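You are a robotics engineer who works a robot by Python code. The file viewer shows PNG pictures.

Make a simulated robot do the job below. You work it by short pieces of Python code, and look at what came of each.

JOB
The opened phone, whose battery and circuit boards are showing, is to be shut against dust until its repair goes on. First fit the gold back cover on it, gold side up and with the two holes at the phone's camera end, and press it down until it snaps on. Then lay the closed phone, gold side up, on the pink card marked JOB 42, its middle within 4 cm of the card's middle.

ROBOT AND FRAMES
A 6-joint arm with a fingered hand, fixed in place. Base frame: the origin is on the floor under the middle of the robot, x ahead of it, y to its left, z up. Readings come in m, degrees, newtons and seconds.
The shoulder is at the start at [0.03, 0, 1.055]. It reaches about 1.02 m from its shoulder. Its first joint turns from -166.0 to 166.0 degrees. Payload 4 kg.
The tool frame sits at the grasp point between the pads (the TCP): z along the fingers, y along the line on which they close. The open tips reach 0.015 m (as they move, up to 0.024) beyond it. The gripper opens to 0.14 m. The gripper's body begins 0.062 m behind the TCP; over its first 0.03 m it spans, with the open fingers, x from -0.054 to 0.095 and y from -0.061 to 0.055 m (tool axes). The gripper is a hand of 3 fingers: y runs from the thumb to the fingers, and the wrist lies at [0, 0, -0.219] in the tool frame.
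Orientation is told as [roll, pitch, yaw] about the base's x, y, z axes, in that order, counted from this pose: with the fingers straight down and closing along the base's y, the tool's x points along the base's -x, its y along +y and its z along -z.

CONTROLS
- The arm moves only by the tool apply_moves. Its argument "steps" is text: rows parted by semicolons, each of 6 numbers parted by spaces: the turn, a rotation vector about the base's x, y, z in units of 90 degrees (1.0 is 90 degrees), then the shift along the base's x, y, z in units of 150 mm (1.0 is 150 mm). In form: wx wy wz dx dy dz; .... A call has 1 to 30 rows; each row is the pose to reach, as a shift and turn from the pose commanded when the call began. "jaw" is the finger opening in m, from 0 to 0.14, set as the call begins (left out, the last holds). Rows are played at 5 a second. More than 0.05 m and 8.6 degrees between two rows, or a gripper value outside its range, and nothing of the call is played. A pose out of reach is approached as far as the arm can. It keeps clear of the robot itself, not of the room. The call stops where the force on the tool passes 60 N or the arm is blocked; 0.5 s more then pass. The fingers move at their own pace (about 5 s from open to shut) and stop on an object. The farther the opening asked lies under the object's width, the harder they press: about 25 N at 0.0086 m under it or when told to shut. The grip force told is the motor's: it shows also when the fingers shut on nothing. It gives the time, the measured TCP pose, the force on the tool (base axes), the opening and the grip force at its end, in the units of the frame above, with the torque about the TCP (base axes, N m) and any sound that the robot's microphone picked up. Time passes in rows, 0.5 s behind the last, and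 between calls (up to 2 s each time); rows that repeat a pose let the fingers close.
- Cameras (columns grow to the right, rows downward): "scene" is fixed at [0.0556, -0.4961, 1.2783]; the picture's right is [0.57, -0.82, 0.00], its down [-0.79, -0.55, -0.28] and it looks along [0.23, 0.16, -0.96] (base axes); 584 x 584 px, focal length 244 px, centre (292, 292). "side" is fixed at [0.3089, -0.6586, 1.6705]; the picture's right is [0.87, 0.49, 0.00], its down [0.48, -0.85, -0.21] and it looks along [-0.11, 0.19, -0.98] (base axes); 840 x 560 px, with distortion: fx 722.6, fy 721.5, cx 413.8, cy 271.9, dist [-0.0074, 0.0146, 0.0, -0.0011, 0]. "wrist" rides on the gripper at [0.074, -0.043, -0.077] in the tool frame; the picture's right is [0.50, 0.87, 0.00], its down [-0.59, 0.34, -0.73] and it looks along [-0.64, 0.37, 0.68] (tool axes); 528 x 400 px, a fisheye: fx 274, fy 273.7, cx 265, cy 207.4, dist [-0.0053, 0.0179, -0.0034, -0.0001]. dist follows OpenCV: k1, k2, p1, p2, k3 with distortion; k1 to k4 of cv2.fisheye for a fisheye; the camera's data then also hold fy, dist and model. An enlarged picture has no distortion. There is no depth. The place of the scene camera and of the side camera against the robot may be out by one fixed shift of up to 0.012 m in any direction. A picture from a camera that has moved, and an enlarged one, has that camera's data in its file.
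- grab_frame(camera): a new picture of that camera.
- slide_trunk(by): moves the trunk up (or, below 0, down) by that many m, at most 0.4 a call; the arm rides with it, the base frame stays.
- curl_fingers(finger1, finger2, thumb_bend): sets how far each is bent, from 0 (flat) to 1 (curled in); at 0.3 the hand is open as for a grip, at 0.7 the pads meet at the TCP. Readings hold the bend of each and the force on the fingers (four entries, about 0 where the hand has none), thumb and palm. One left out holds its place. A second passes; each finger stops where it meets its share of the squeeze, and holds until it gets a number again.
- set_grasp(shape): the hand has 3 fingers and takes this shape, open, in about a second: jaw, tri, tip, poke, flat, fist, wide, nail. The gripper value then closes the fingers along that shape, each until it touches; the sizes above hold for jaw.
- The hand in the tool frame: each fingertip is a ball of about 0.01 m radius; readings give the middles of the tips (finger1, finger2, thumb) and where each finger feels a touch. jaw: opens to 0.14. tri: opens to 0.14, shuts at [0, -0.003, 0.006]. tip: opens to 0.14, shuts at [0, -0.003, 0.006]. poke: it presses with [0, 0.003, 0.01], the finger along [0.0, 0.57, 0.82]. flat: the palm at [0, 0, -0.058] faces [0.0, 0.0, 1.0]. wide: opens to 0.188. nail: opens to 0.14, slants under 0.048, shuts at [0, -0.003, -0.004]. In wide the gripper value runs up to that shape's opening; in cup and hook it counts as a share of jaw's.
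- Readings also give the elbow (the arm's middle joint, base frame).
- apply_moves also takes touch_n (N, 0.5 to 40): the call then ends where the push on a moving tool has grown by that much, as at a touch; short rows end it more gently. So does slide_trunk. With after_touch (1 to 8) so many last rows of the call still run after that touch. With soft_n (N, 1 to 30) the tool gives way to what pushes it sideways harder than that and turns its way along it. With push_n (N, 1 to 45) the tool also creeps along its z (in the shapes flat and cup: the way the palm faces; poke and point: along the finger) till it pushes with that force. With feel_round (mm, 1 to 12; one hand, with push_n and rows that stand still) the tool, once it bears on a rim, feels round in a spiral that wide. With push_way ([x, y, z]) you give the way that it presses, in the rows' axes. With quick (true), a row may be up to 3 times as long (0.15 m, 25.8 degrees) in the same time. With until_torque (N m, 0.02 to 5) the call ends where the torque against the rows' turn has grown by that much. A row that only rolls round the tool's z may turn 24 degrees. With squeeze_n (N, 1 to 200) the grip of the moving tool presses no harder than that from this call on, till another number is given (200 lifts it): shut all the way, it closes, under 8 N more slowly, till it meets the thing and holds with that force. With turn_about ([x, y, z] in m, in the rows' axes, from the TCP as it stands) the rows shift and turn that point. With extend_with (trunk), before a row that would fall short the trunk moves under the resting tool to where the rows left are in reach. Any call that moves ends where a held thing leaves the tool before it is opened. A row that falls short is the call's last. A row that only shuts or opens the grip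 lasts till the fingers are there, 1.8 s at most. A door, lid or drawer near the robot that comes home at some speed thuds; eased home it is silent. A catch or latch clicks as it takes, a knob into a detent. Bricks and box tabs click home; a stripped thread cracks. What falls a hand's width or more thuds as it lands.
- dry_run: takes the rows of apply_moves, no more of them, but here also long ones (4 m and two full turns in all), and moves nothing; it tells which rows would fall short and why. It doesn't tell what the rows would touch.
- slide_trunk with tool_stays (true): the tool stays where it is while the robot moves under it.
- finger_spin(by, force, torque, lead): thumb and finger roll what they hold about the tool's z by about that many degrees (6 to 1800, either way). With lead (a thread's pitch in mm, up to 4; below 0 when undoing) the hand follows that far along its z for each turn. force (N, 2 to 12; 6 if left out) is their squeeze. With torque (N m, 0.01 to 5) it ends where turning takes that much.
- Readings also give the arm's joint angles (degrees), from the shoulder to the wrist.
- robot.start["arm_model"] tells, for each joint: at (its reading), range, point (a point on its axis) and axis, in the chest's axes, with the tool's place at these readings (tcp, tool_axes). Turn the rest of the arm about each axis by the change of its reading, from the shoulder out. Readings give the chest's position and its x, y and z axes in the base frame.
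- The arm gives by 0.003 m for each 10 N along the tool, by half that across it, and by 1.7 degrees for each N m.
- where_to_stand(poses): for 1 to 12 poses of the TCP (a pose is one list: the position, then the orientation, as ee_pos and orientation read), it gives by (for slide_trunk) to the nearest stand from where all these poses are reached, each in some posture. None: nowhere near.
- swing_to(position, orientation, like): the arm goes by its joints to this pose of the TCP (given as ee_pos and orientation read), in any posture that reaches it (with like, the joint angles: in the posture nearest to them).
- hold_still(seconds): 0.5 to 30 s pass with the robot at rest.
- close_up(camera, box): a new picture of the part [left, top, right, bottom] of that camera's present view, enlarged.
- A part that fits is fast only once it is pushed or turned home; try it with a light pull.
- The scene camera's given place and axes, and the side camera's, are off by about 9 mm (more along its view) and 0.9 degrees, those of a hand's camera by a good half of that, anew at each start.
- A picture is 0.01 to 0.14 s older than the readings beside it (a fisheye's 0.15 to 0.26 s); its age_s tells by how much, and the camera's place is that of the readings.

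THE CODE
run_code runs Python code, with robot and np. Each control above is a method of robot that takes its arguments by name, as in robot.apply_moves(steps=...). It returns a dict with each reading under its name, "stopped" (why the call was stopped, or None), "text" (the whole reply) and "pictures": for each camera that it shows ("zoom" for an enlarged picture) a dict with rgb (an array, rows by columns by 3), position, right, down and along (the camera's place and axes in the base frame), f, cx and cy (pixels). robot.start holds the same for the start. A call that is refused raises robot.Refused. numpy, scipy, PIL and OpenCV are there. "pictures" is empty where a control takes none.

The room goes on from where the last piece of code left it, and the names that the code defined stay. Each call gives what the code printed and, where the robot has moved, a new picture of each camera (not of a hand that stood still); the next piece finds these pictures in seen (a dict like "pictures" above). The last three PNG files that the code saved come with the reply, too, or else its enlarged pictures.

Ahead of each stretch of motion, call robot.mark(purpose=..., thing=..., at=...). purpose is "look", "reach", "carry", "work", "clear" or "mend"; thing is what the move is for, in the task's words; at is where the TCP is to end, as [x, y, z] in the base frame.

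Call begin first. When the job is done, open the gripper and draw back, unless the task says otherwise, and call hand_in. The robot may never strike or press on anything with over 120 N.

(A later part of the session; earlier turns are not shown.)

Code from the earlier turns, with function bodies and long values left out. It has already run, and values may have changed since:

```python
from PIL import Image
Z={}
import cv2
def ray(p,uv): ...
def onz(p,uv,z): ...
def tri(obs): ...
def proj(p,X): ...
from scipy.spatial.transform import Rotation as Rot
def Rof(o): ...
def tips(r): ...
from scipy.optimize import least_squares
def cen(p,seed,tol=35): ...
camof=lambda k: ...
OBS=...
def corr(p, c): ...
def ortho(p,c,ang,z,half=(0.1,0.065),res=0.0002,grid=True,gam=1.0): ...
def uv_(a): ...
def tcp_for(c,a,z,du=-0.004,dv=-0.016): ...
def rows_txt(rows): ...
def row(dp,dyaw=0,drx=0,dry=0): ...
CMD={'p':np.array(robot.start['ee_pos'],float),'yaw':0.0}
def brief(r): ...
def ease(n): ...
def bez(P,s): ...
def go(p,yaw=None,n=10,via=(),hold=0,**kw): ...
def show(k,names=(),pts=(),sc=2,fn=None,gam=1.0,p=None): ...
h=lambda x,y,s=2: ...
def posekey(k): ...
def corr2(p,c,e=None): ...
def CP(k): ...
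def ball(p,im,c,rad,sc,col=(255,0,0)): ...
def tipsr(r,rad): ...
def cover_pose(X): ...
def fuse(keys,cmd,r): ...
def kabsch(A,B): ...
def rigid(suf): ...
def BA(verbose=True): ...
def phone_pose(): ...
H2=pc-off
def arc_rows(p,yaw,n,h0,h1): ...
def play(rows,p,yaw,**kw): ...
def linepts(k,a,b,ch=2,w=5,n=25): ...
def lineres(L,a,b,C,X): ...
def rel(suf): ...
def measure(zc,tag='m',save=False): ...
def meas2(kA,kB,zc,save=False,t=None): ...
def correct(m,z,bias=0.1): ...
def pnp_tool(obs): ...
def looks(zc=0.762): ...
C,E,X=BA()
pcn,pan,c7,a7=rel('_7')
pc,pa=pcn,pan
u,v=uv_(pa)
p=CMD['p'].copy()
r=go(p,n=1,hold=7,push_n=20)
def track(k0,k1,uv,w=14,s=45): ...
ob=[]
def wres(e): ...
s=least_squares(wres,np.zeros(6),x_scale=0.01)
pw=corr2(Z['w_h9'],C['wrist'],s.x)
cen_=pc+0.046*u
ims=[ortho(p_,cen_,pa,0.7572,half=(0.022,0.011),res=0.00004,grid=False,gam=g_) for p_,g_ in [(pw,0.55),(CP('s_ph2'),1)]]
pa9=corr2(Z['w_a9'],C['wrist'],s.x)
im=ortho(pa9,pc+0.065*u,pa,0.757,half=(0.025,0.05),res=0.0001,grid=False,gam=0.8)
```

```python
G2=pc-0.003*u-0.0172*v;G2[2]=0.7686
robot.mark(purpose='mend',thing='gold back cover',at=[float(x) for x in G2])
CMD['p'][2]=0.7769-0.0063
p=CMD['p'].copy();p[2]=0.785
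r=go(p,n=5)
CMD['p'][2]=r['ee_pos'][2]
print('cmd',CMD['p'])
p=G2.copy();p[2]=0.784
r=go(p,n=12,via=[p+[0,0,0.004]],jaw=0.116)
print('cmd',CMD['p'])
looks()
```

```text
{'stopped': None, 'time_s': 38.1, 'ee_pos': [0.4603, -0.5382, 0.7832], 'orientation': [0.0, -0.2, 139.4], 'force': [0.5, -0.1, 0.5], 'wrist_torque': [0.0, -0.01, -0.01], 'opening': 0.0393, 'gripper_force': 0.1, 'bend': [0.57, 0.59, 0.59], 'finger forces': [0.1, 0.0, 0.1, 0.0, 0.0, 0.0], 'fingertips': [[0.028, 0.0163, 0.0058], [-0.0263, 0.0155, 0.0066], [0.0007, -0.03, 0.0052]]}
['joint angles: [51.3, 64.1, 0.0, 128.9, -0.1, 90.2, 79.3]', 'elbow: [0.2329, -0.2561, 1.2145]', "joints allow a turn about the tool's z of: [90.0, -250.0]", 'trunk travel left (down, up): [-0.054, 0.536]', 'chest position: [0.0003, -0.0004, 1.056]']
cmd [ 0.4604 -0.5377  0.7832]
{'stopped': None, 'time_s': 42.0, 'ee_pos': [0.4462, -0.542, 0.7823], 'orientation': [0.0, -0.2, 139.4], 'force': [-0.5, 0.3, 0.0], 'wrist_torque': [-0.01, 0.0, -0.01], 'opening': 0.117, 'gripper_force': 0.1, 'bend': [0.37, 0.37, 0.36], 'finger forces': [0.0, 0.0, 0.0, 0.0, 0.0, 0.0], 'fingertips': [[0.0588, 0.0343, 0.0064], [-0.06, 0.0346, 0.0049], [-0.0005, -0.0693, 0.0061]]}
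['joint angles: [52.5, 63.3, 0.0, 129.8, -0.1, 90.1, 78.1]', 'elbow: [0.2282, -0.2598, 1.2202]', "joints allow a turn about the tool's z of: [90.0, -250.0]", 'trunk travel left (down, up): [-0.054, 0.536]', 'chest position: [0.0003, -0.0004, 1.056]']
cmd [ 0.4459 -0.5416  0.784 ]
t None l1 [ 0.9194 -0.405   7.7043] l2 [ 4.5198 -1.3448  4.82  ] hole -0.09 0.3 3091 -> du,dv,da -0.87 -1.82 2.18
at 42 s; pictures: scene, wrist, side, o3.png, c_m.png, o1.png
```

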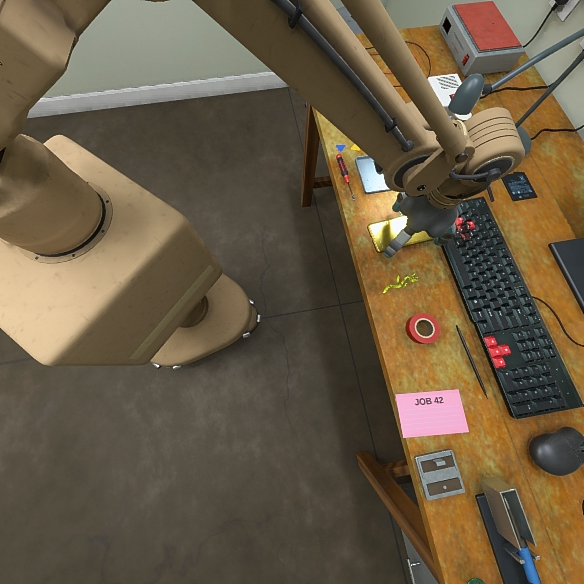

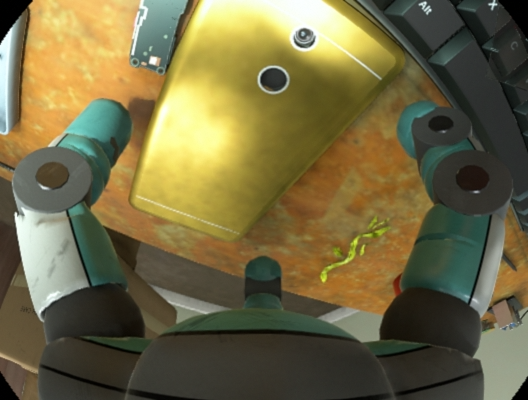

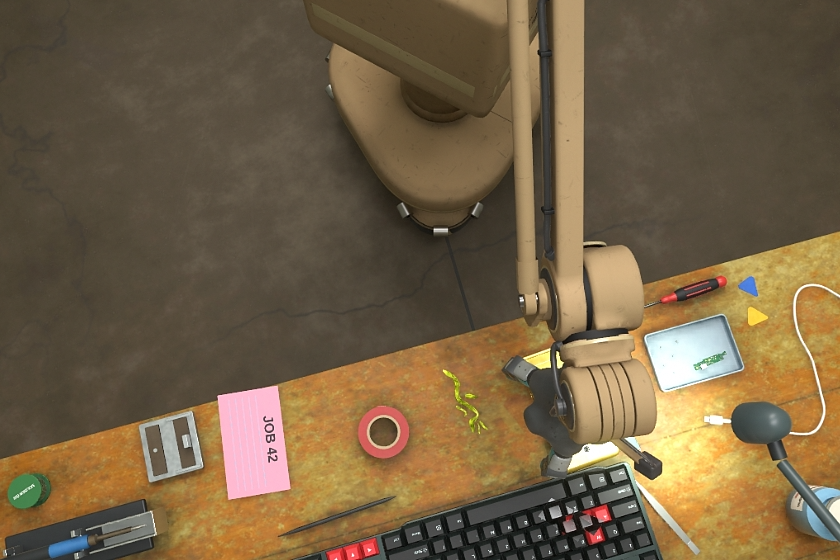

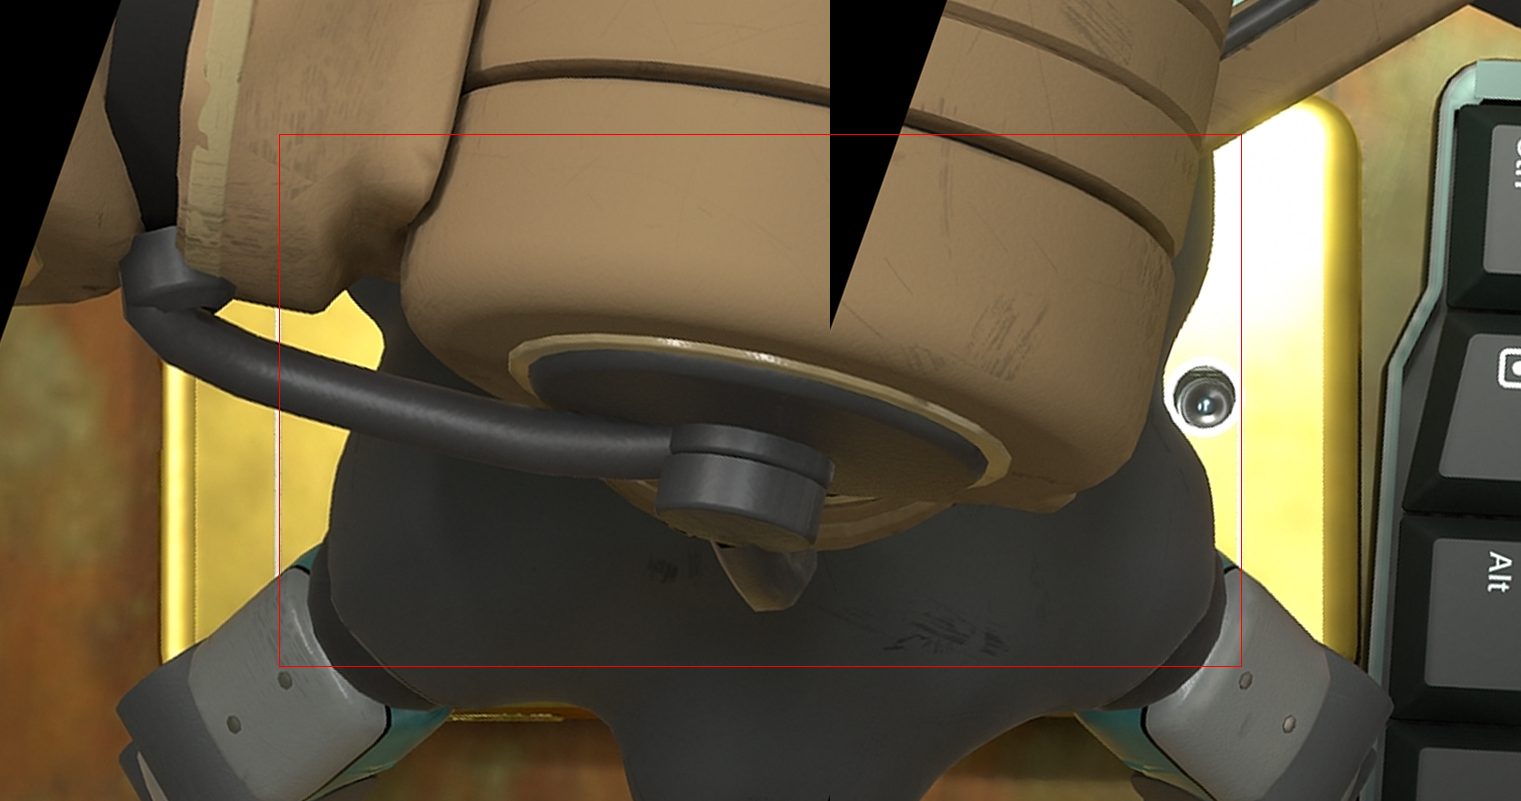

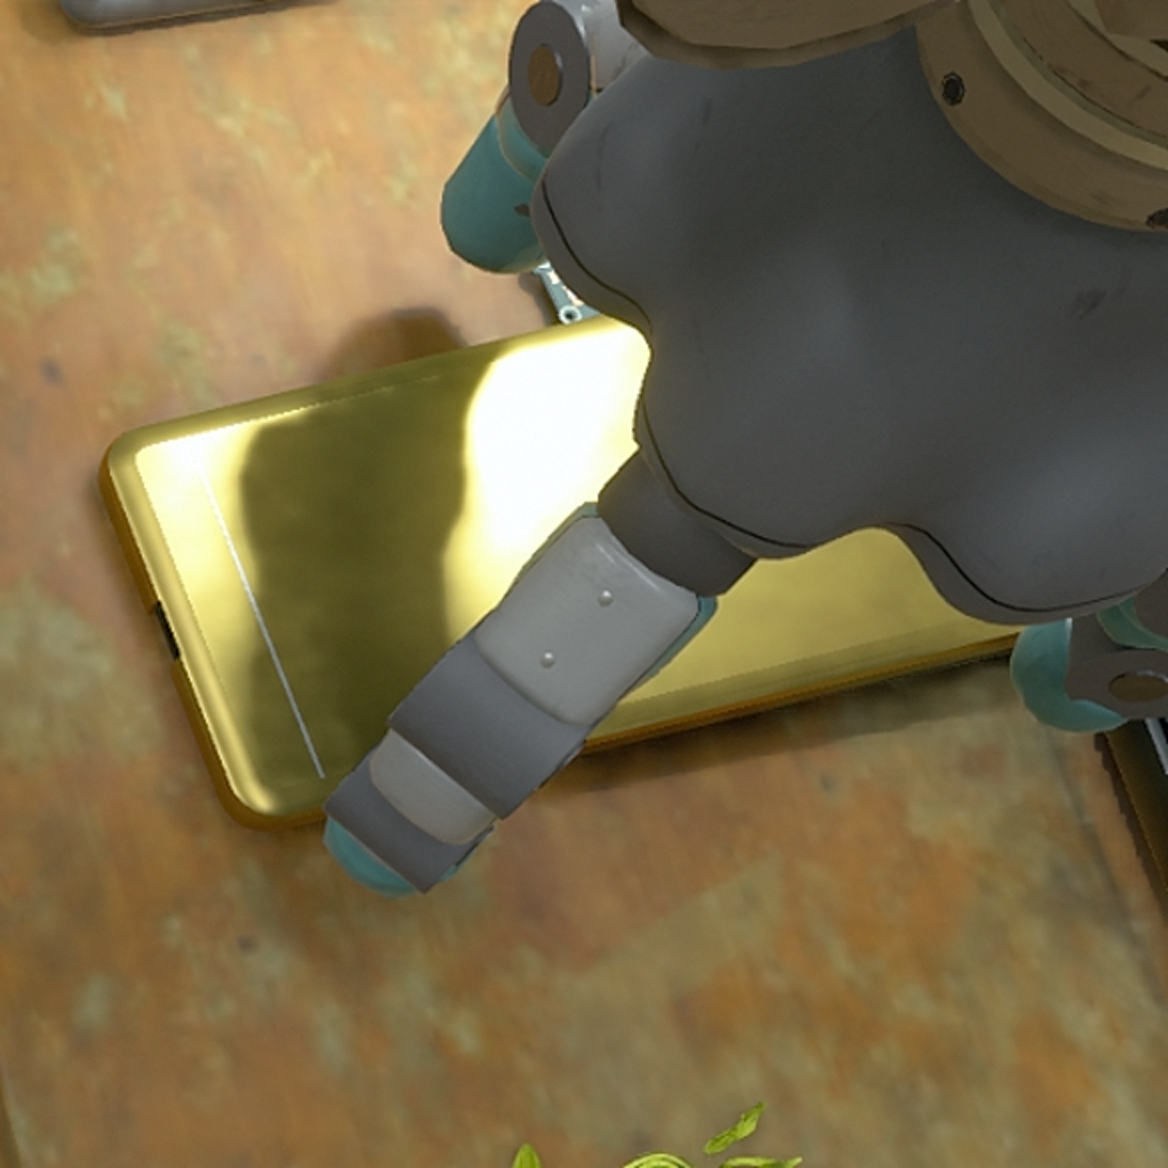

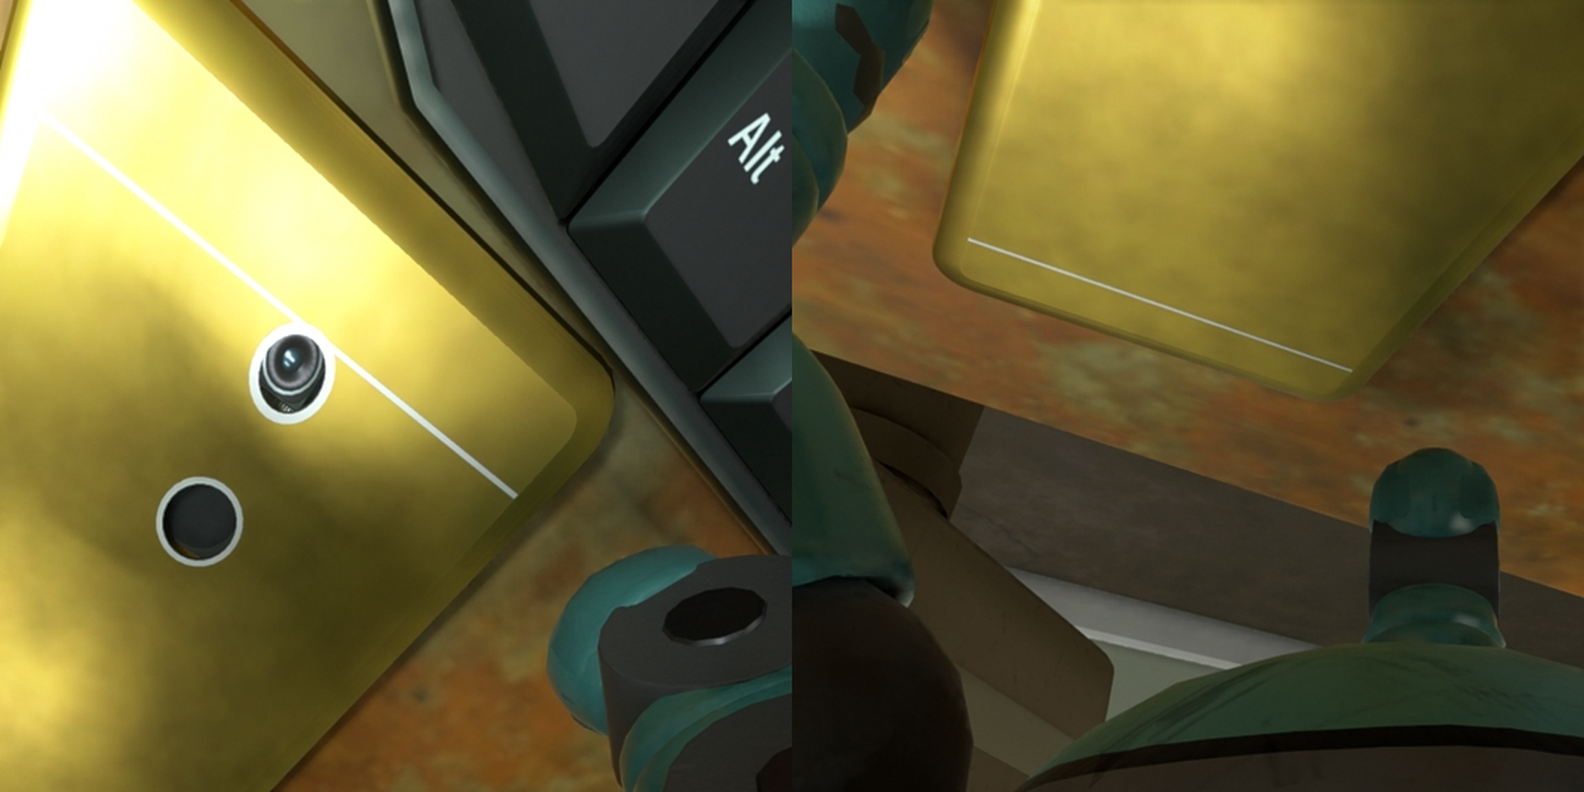

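```python
CMD['p'][2]=0.783
xy=CMD['p'][:2].copy()
rows=[row([0,0,-dz]) for dz in [0.002,0.006,0.010,0.0125,0.0138,0.0146,0.0153,0.016,0.0167,0.0174]]
r=play(rows,CMD['p']-[0,0,0.0174],CMD['yaw'],touch_n=2)
CMD['p'][:2]=xy
if r['stopped']: CMD['p'][2]=0.7680
r=go(CMD['p']+[0,0,0.0004],n=1,hold=3,jaw=0.0,squeeze_n=8)
looks()
```

```text
{'stopped': "stopped in row 10: the force on the tool changed by as much as was asked; the commanded pose now lies on the row's line, as far along as the tool got", 'time_s': 44.8, 'ee_pos': [0.4451, -0.5412, 0.7677], 'orientation': [0.1, -0.1, 139.4], 'force': [0.0, 0.8, 0.8], 'wrist_torque': [-0.07, -0.06, 0.0], 'opening': 0.117, 'gripper_force': 0.0, 'bend': [0.37, 0.37, 0.36], 'finger forces': [0.8, 0.0, 0.0, 0.0, 0.0, 0.1], 'fingertips': [[0.0588, 0.0343, 0.0064], [-0.06, 0.0346, 0.0049], [-0.0005, -0.0693, 0.0061]]}
['touch: [[0.0652, 0.0351, 0.0175], -, -]', 'joint angles: [52.4, 65.1, 0.0, 131.3, -0.1, 90.1, 78.2]', 'elbow: [0.2312, -0.2634, 1.2085]', "joints allow a turn about the tool's z of: [90.0, -250.0]", 'trunk travel left (down, up): [-0.054, 0.536]', 'chest position: [0.0002, -0.0003, 1.056]', "stopped in row 10: the force on the tool changed by as much as was asked; the commanded pose now lies on the row's line, as far along as the tool got"]
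{'stopped': None, 'time_s': 50.8, 'ee_pos': [0.4456, -0.5423, 0.7682], 'orientation': [0.0, -0.1, 139.3], 'force': [-0.7, -1.2, 2.8], 'wrist_torque': [0.04, -0.05, -0.02], 'opening': 0.0915, 'gripper_force': 4.9, 'bend': [0.52, 0.52, 0.37], 'finger forces': [4.7, 2.6, 0.0, 0.0, 5.6, 0.0], 'fingertips': [[0.0371, 0.0202, 0.0052], [-0.0368, 0.0211, 0.0052], [-0.0001, -0.0701, 0.0049]]}
['mean force: [0.05, -1.73, 3.06]', 'touch: [[0.0371, 0.0144, 0.0075], [-0.0373, 0.0147, 0.0115], [0.0003, -0.0626, 0.0092]]', 'joint angles: [52.5, 65.1, 0.0, 131.1, 0.0, 90.1, 78.2]', 'elbow: [0.2312, -0.2634, 1.2085]', "joints allow a turn about the tool's z of: [90.0, -250.0]", 'trunk travel left (down, up): [-0.054, 0.536]', 'chest position: [0.0, -0.0003, 1.056]']
t None l1 [ 1.4088 -0.9683  3.0626] l2 [ 0.7413 -0.7109  0.0525] hole -1.96 -1.58 7992 -> du,dv,da -0.84 -2.72 1.18
at 51 s; pictures: scene, wrist, side, o3.png, c_m.png, o1.png
```

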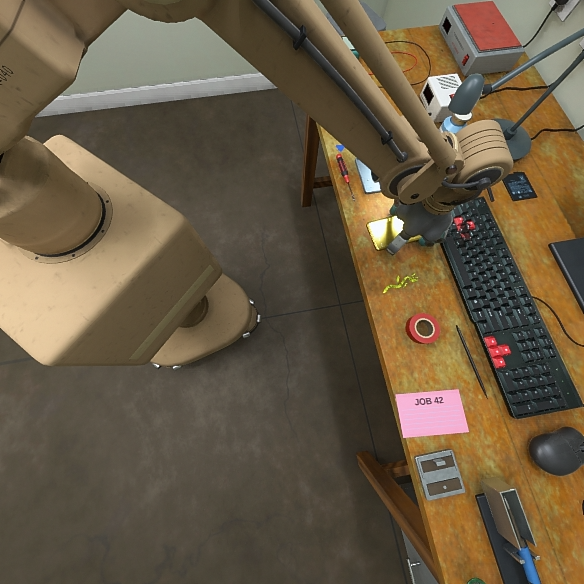

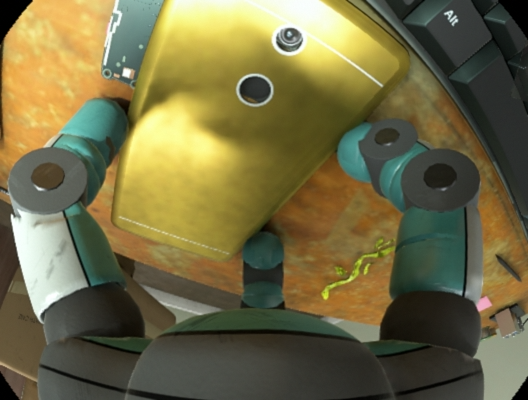

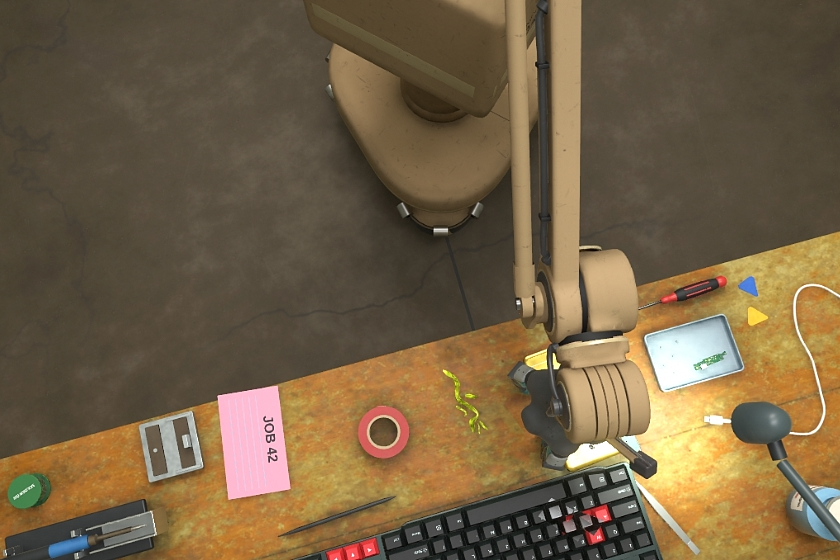

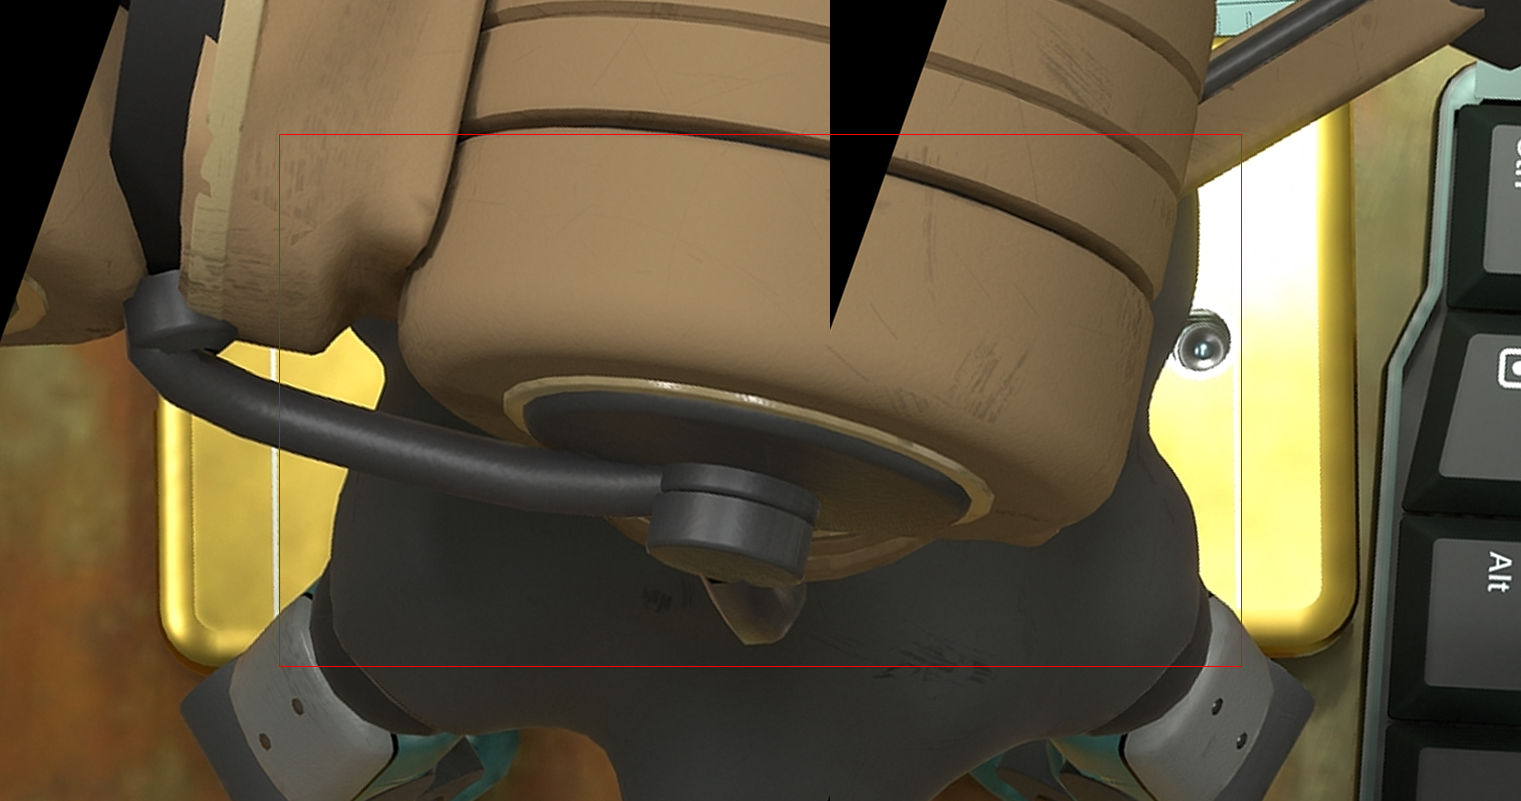

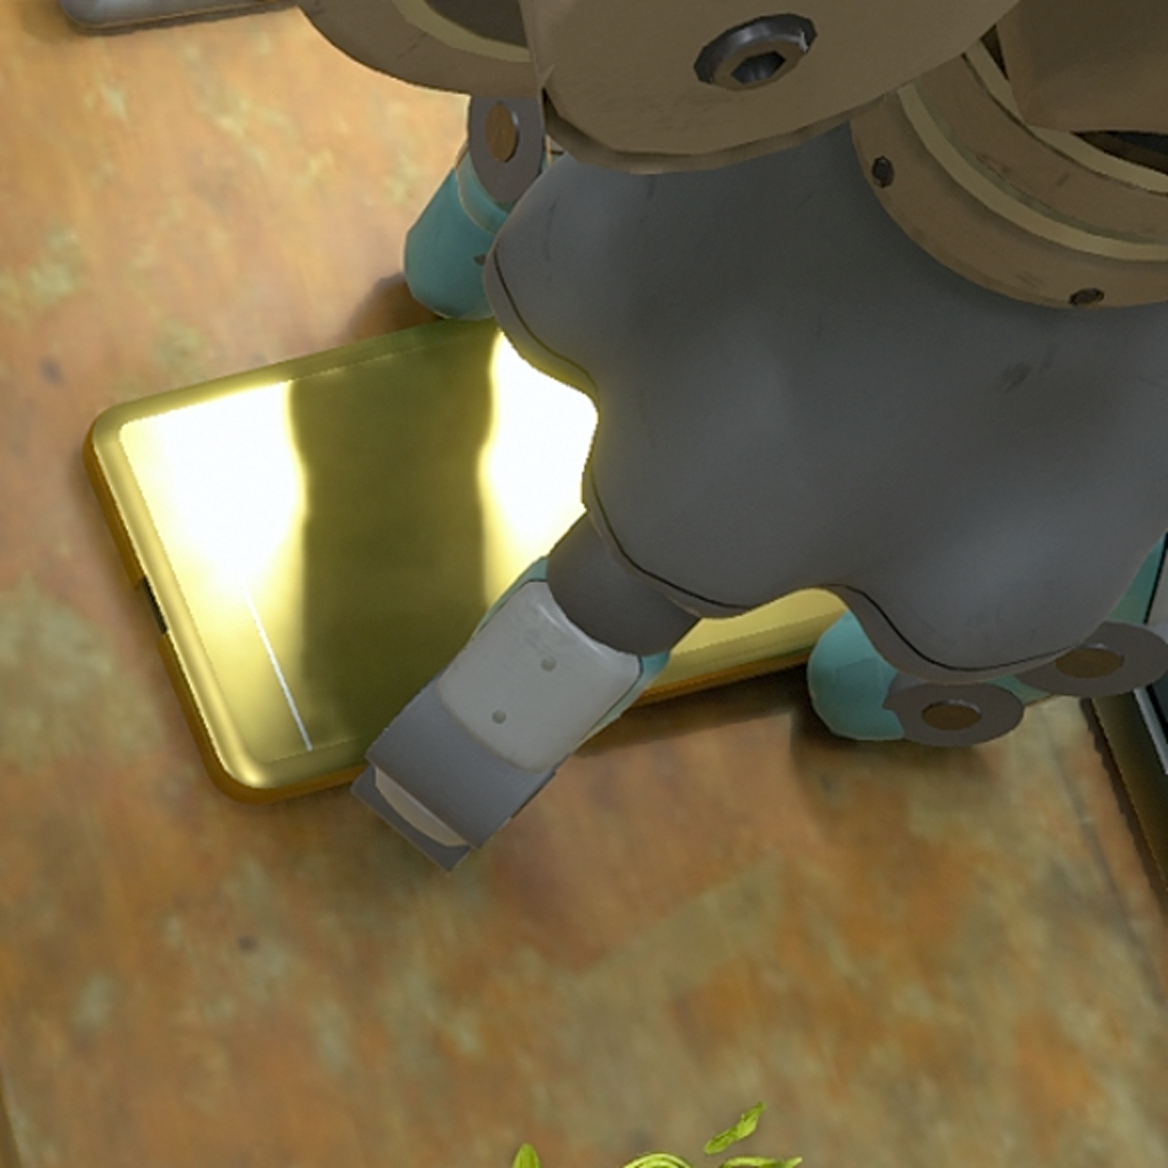

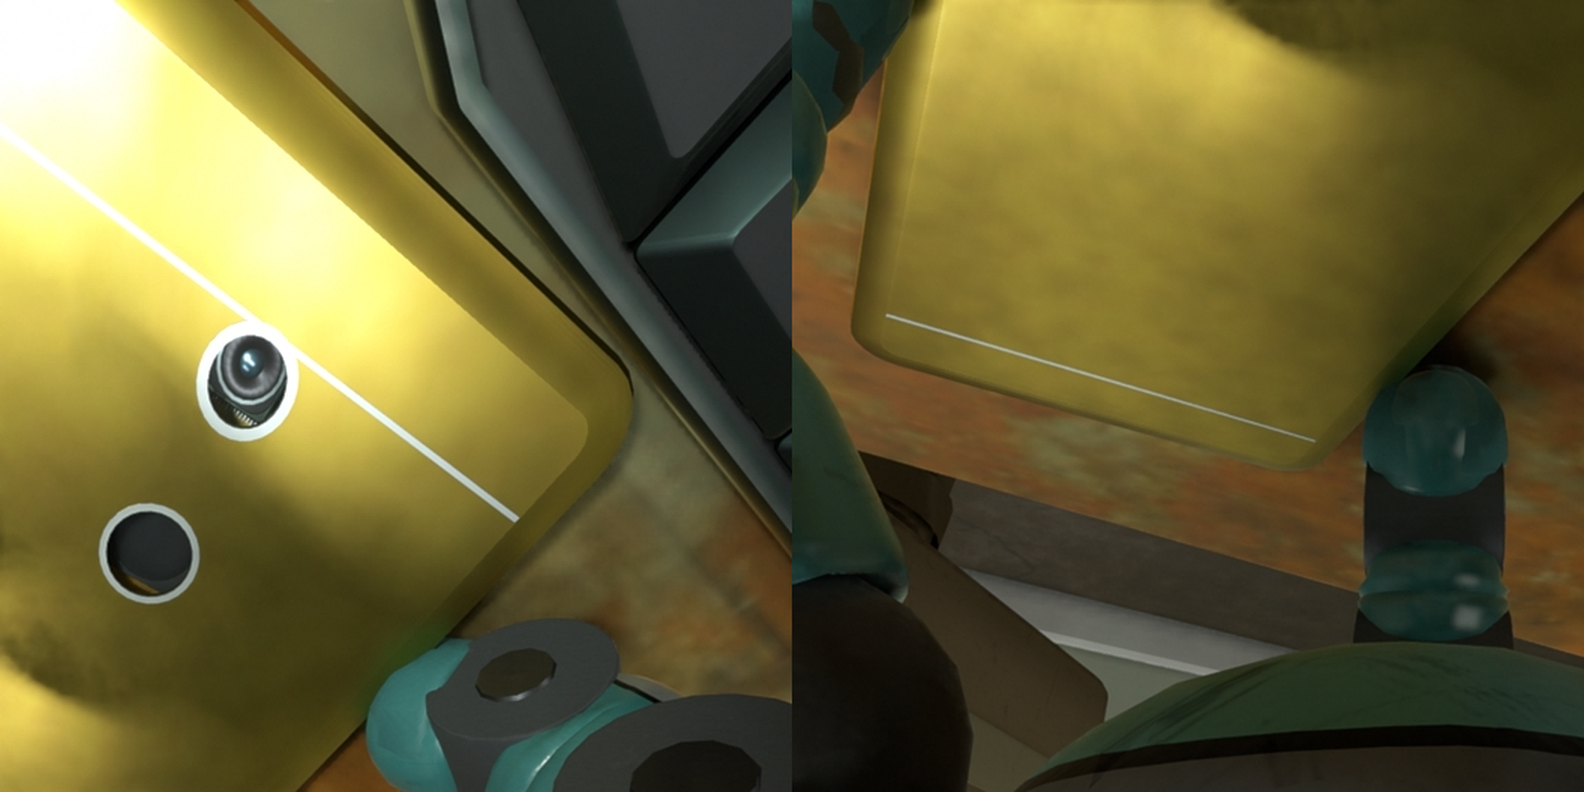

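```python
cen0=pc-0.0007*u+0.0062*v;cen0[2]=CMD['p'][2]
rows=[]
sa=np.r_[ease(6),np.ones(4)];su=np.r_[np.zeros(4),ease(5),1]
for a_,b_ in zip(sa,su):
    p=cen0-0.0015*v*a_+0.0016*u*b_+Rot.from_euler('z',-4.4*a_,degrees=True).apply(CMD['p']-cen0)
    rows.append(row(p-CMD['p'],-4.4*a_))
robot.mark(purpose='mend',thing='gold back cover',at=[float(x) for x in p])
r=play(rows,p,CMD['yaw']-4.4,squeeze_n=5)
looks()
```

```text
{'stopped': None, 'time_s': 52.9, 'ee_pos': [0.4455, -0.5408, 0.7689], 'orientation': [-0.4, -0.1, 135.3], 'force': [-1.9, 0.1, 5.1], 'wrist_torque': [0.05, 0.01, 0.15], 'opening': 0.0901, 'gripper_force': 5.3, 'bend': [0.53, 0.52, 0.37], 'finger forces': [3.3, 3.6, 0.0, 0.1, 5.9, 0.0], 'fingertips': [[0.0355, 0.0204, 0.0051], [-0.0365, 0.0209, 0.0049], [-0.0001, -0.0701, 0.0049]]}
['touch: [[0.0347, 0.0121, 0.0077], [-0.0365, 0.0142, 0.0129], [-0.0007, -0.0647, 0.0098]]', 'joint angles: [52.7, 65.1, 0.0, 131.1, 0.3, 90.3, 82.0]', 'elbow: [0.2284, -0.2629, 1.2057]', "joints allow a turn about the tool's z of: [90.0, -250.0]", 'trunk travel left (down, up): [-0.054, 0.536]', 'chest position: [-0.0001, -0.0001, 1.056]']
t None l1 [-0.425  -0.6792  4.4556] l2 [-5.1551  0.5891 10.1156] hole 2.02 1.59 1411 -> du,dv,da -0.05 3.61 -2.08
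at 53 s; pictures: scene, wrist, side, o3.png, c_m.png, o1.png
```

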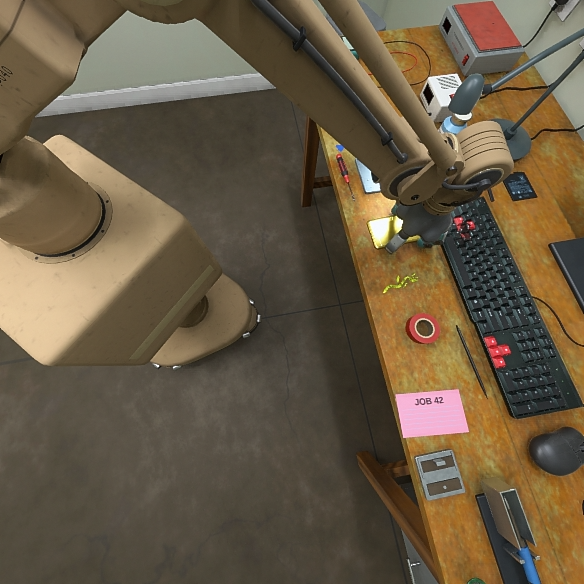

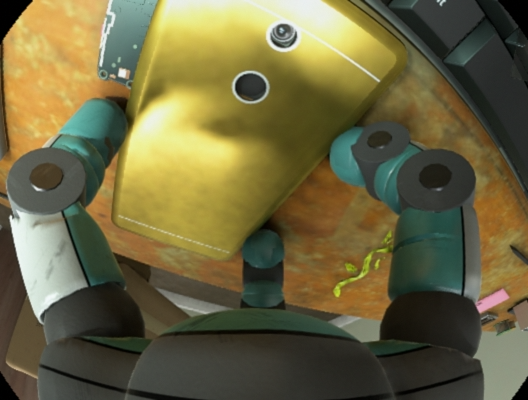

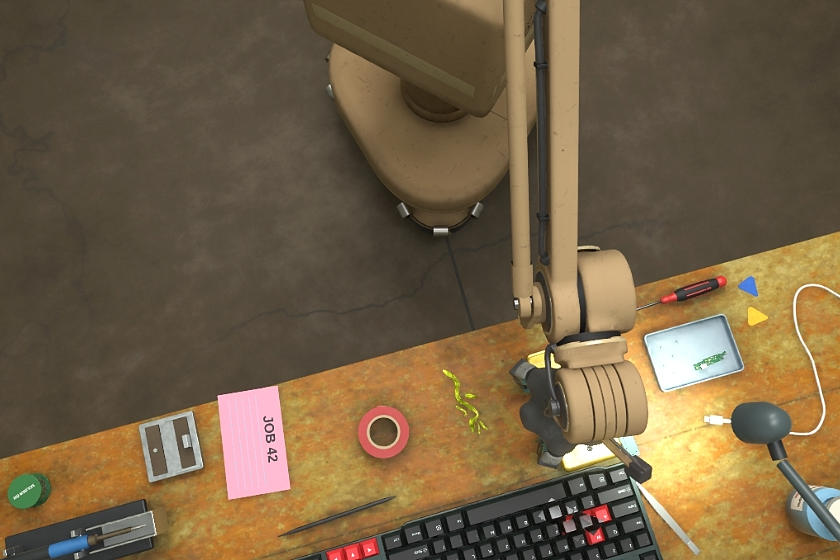

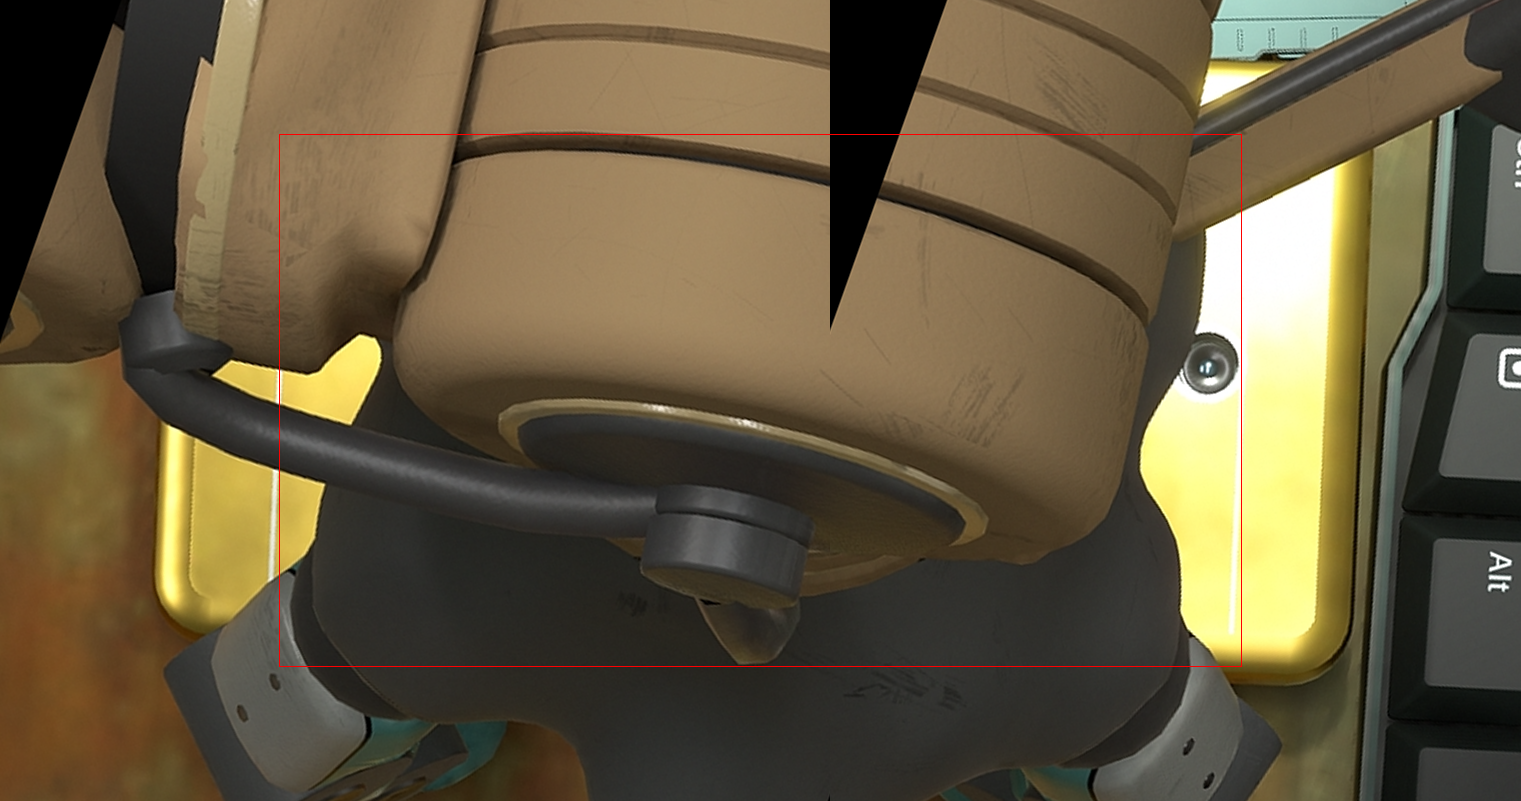

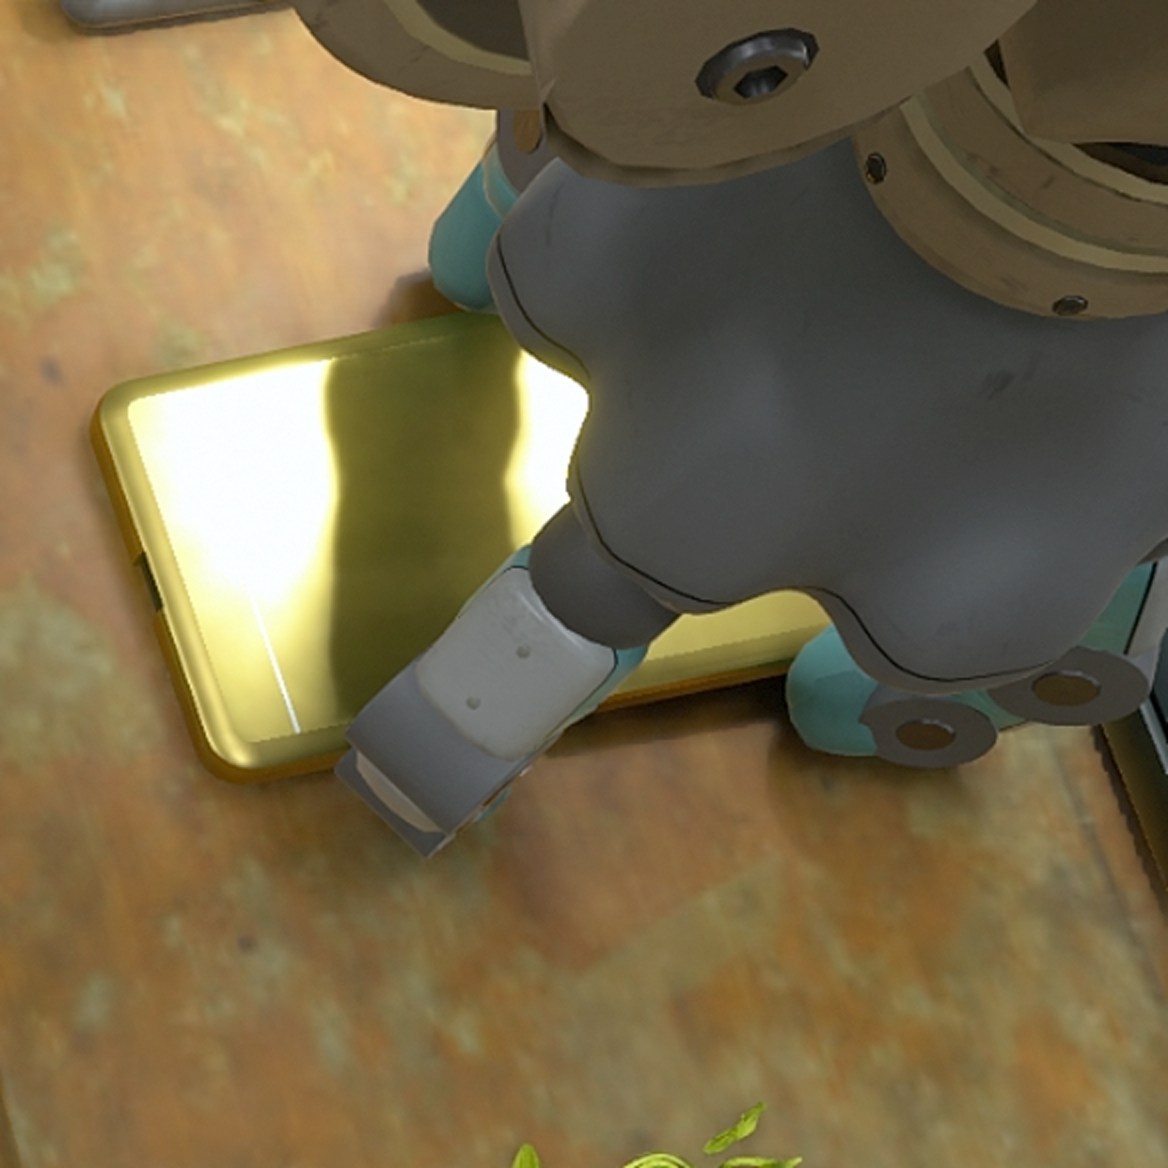

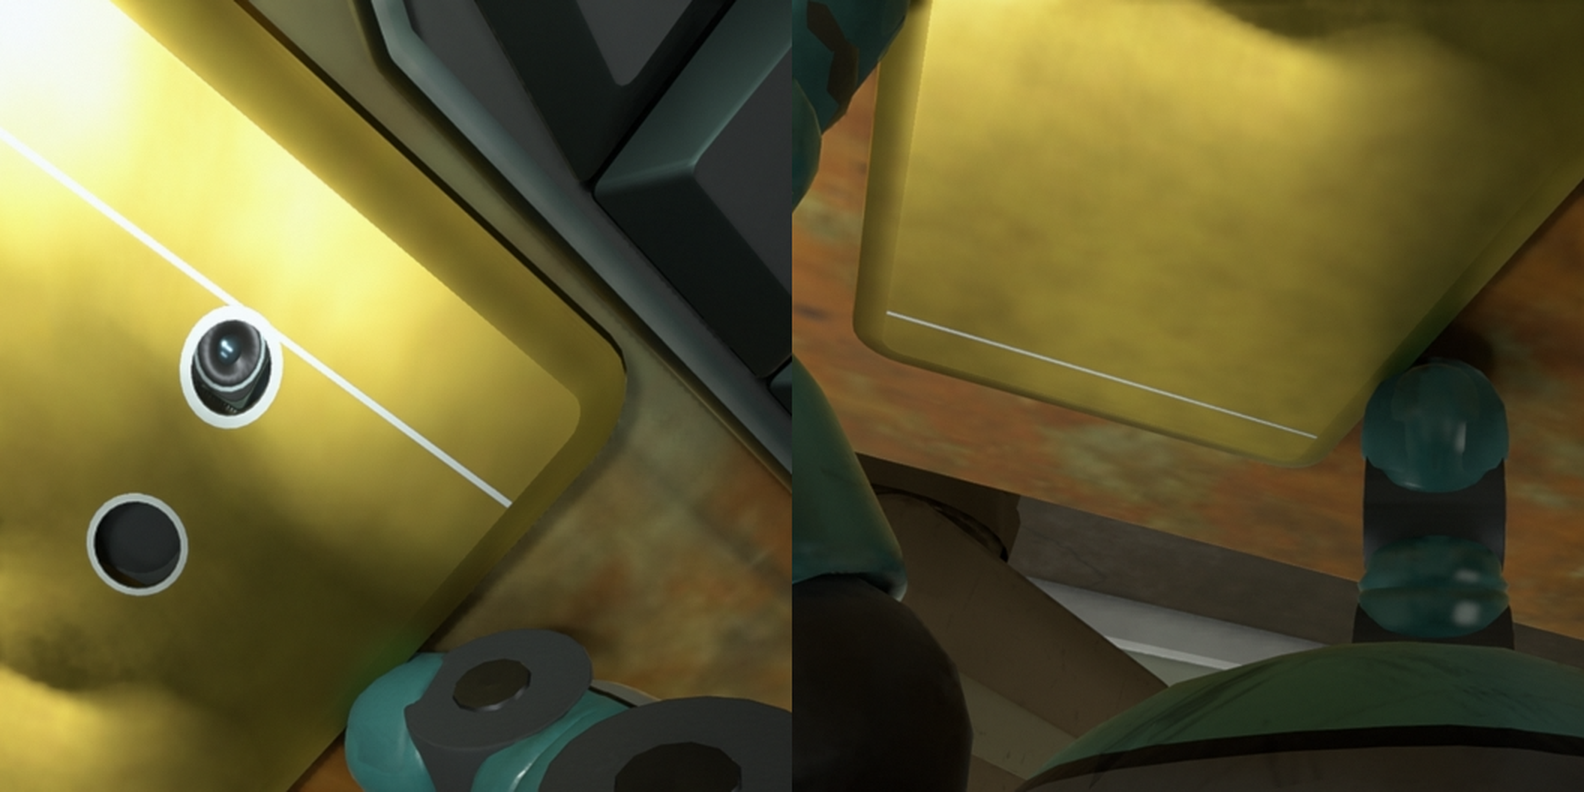

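```python
x10=pnp_tool([('hole','w_a7',h(137,545,1.5)),('camhole','w_a7',h(231,368.5,1.5)),('l1b','w_a7',h(511,505.5,1.5)),('l2a','w_b7',h(887-792,312.5,1.5)),('l2b','w_b7',h(1317-792,437.5,1.5))])
x9=pnp_tool([('hole','w_a7',h(149,554,1.5)),('camhole','w_a7',h(247.5,382,1.5)),('l1b','w_a7',h(518,521,1.5)),('l2a','w_b7',h(886-792,315,1.5)),('l2b','w_b7',h(1315-792,440.5,1.5))])
def covercam(k,x):
    R=Rof([0,0,139.15]);F=np.diag([1.,-1,-1])@R.T;p0=CP('wrist3');Rm=Rot.from_rotvec(x[:3]).as_matrix()
    q=dict(Z[k]);q['position']=Rm.T@(F@(p0['position']-H2)-x[3:])
    for a in ['right','down','along']:q[a]=Rm.T@F@p0[a]
    return q
Z['w_h10']=robot.close_up(camera='wrist',box=[222,12,317,112])['pictures']['zoom']
q=covercam('w_h10',x10);print(q['position'])
im=ortho(q,[0.046,0],0,0,half=(0.022,0.011),res=0.00004,grid=False,gam=0.55)
Z['s_l']=robot.close_up(camera='side',box=[572,438,608,462])['pictures']['zoom']
im2=ortho(CP('s_l'),pc+0.056*u+0.004*v,pa,0.7572,half=(0.022,0.011),res=0.00004,grid=False)
Image.fromarray(np.vstack([im,im2])).save('o2.png')
```

```text
tilt/turn [ 0.0184 -2.2778  1.7871] pos mm [ 2.2805 25.4355 -7.6282] res 0.8063457963317546
tilt/turn [ 0.4038 -2.0745  0.8183] pos mm [ 2.1226 24.3681 -7.4032] res 0.9084320449139796
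[0.0715 0.0125 0.0806]
at 53 s; pictures: o2.png
```

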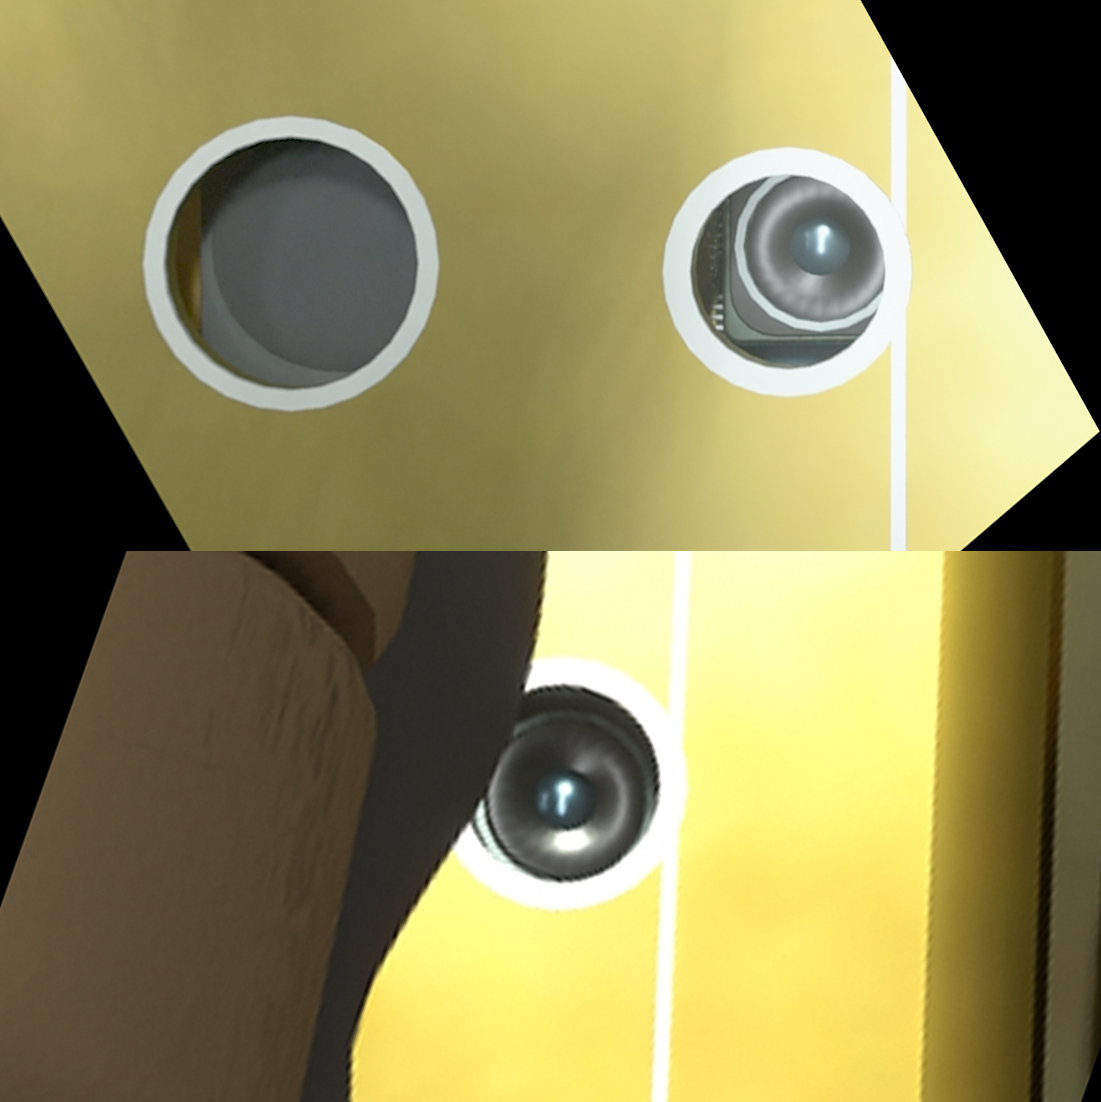

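```python
p=CMD['p']+0.0007*u+[0,0,0.0018]
r=go(p,n=5,hold=1,via=[CMD['p']+[0,0,0.0018]])
def lenslook():
    Z['w_h10']=robot.close_up(camera='wrist',box=[222,12,317,112])['pictures']['zoom']
    q=covercam('w_h10',x10)
    im=ortho(q,[0.046,0],0,0,half=(0.022,0.011),res=0.00004,grid=False,gam=0.55)
    Z['s_l']=robot.close_up(camera='side',box=[572,438,608,462])['pictures']['zoom']
    im2=ortho(CP('s_l'),pc+0.060*u+0.004*v,pa,0.7572,half=(0.022,0.011),res=0.00004,grid=False)
    Image.fromarray(np.vstack([im,im2])).save('o2.png')
looks();lenslook()
```

```text
{'stopped': None, 'time_s': 54.2, 'ee_pos': [0.4462, -0.5427, 0.7695], 'orientation': [-0.2, -0.1, 135.0], 'force': [-0.3, 0.7, 0.5], 'wrist_torque': [0.06, -0.02, 0.03], 'opening': 0.089, 'gripper_force': 4.9, 'bend': [0.54, 0.52, 0.37], 'finger forces': [2.9, 2.8, 0.0, 0.0, 4.6, 0.0], 'fingertips': [[0.0337, 0.0203, 0.0051], [-0.0359, 0.0207, 0.0045], [-0.0001, -0.0701, 0.0049]]}
['touch: [[0.034, 0.0127, 0.0157], [-0.0373, 0.0139, 0.0168], [0.0007, -0.0639, 0.01]]', 'joint angles: [52.7, 65.1, 0.0, 130.9, 0.3, 90.2, 82.3]', 'elbow: [0.2314, -0.26, 1.2068]', "joints allow a turn about the tool's z of: [90.0, -250.0]", 'trunk travel left (down, up): [-0.054, 0.536]', 'chest position: [0.0002, -0.0003, 1.056]']
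t None l1 [-2.3039  0.7995  4.7183] l2 [-0.6998  0.394   9.8444] hole -1.1 -0.33 10622 -> du,dv,da 0.6 1.36 -1.74
at 54 s; pictures: scene, wrist, side, c_m.png, o1.png, o2.png
```

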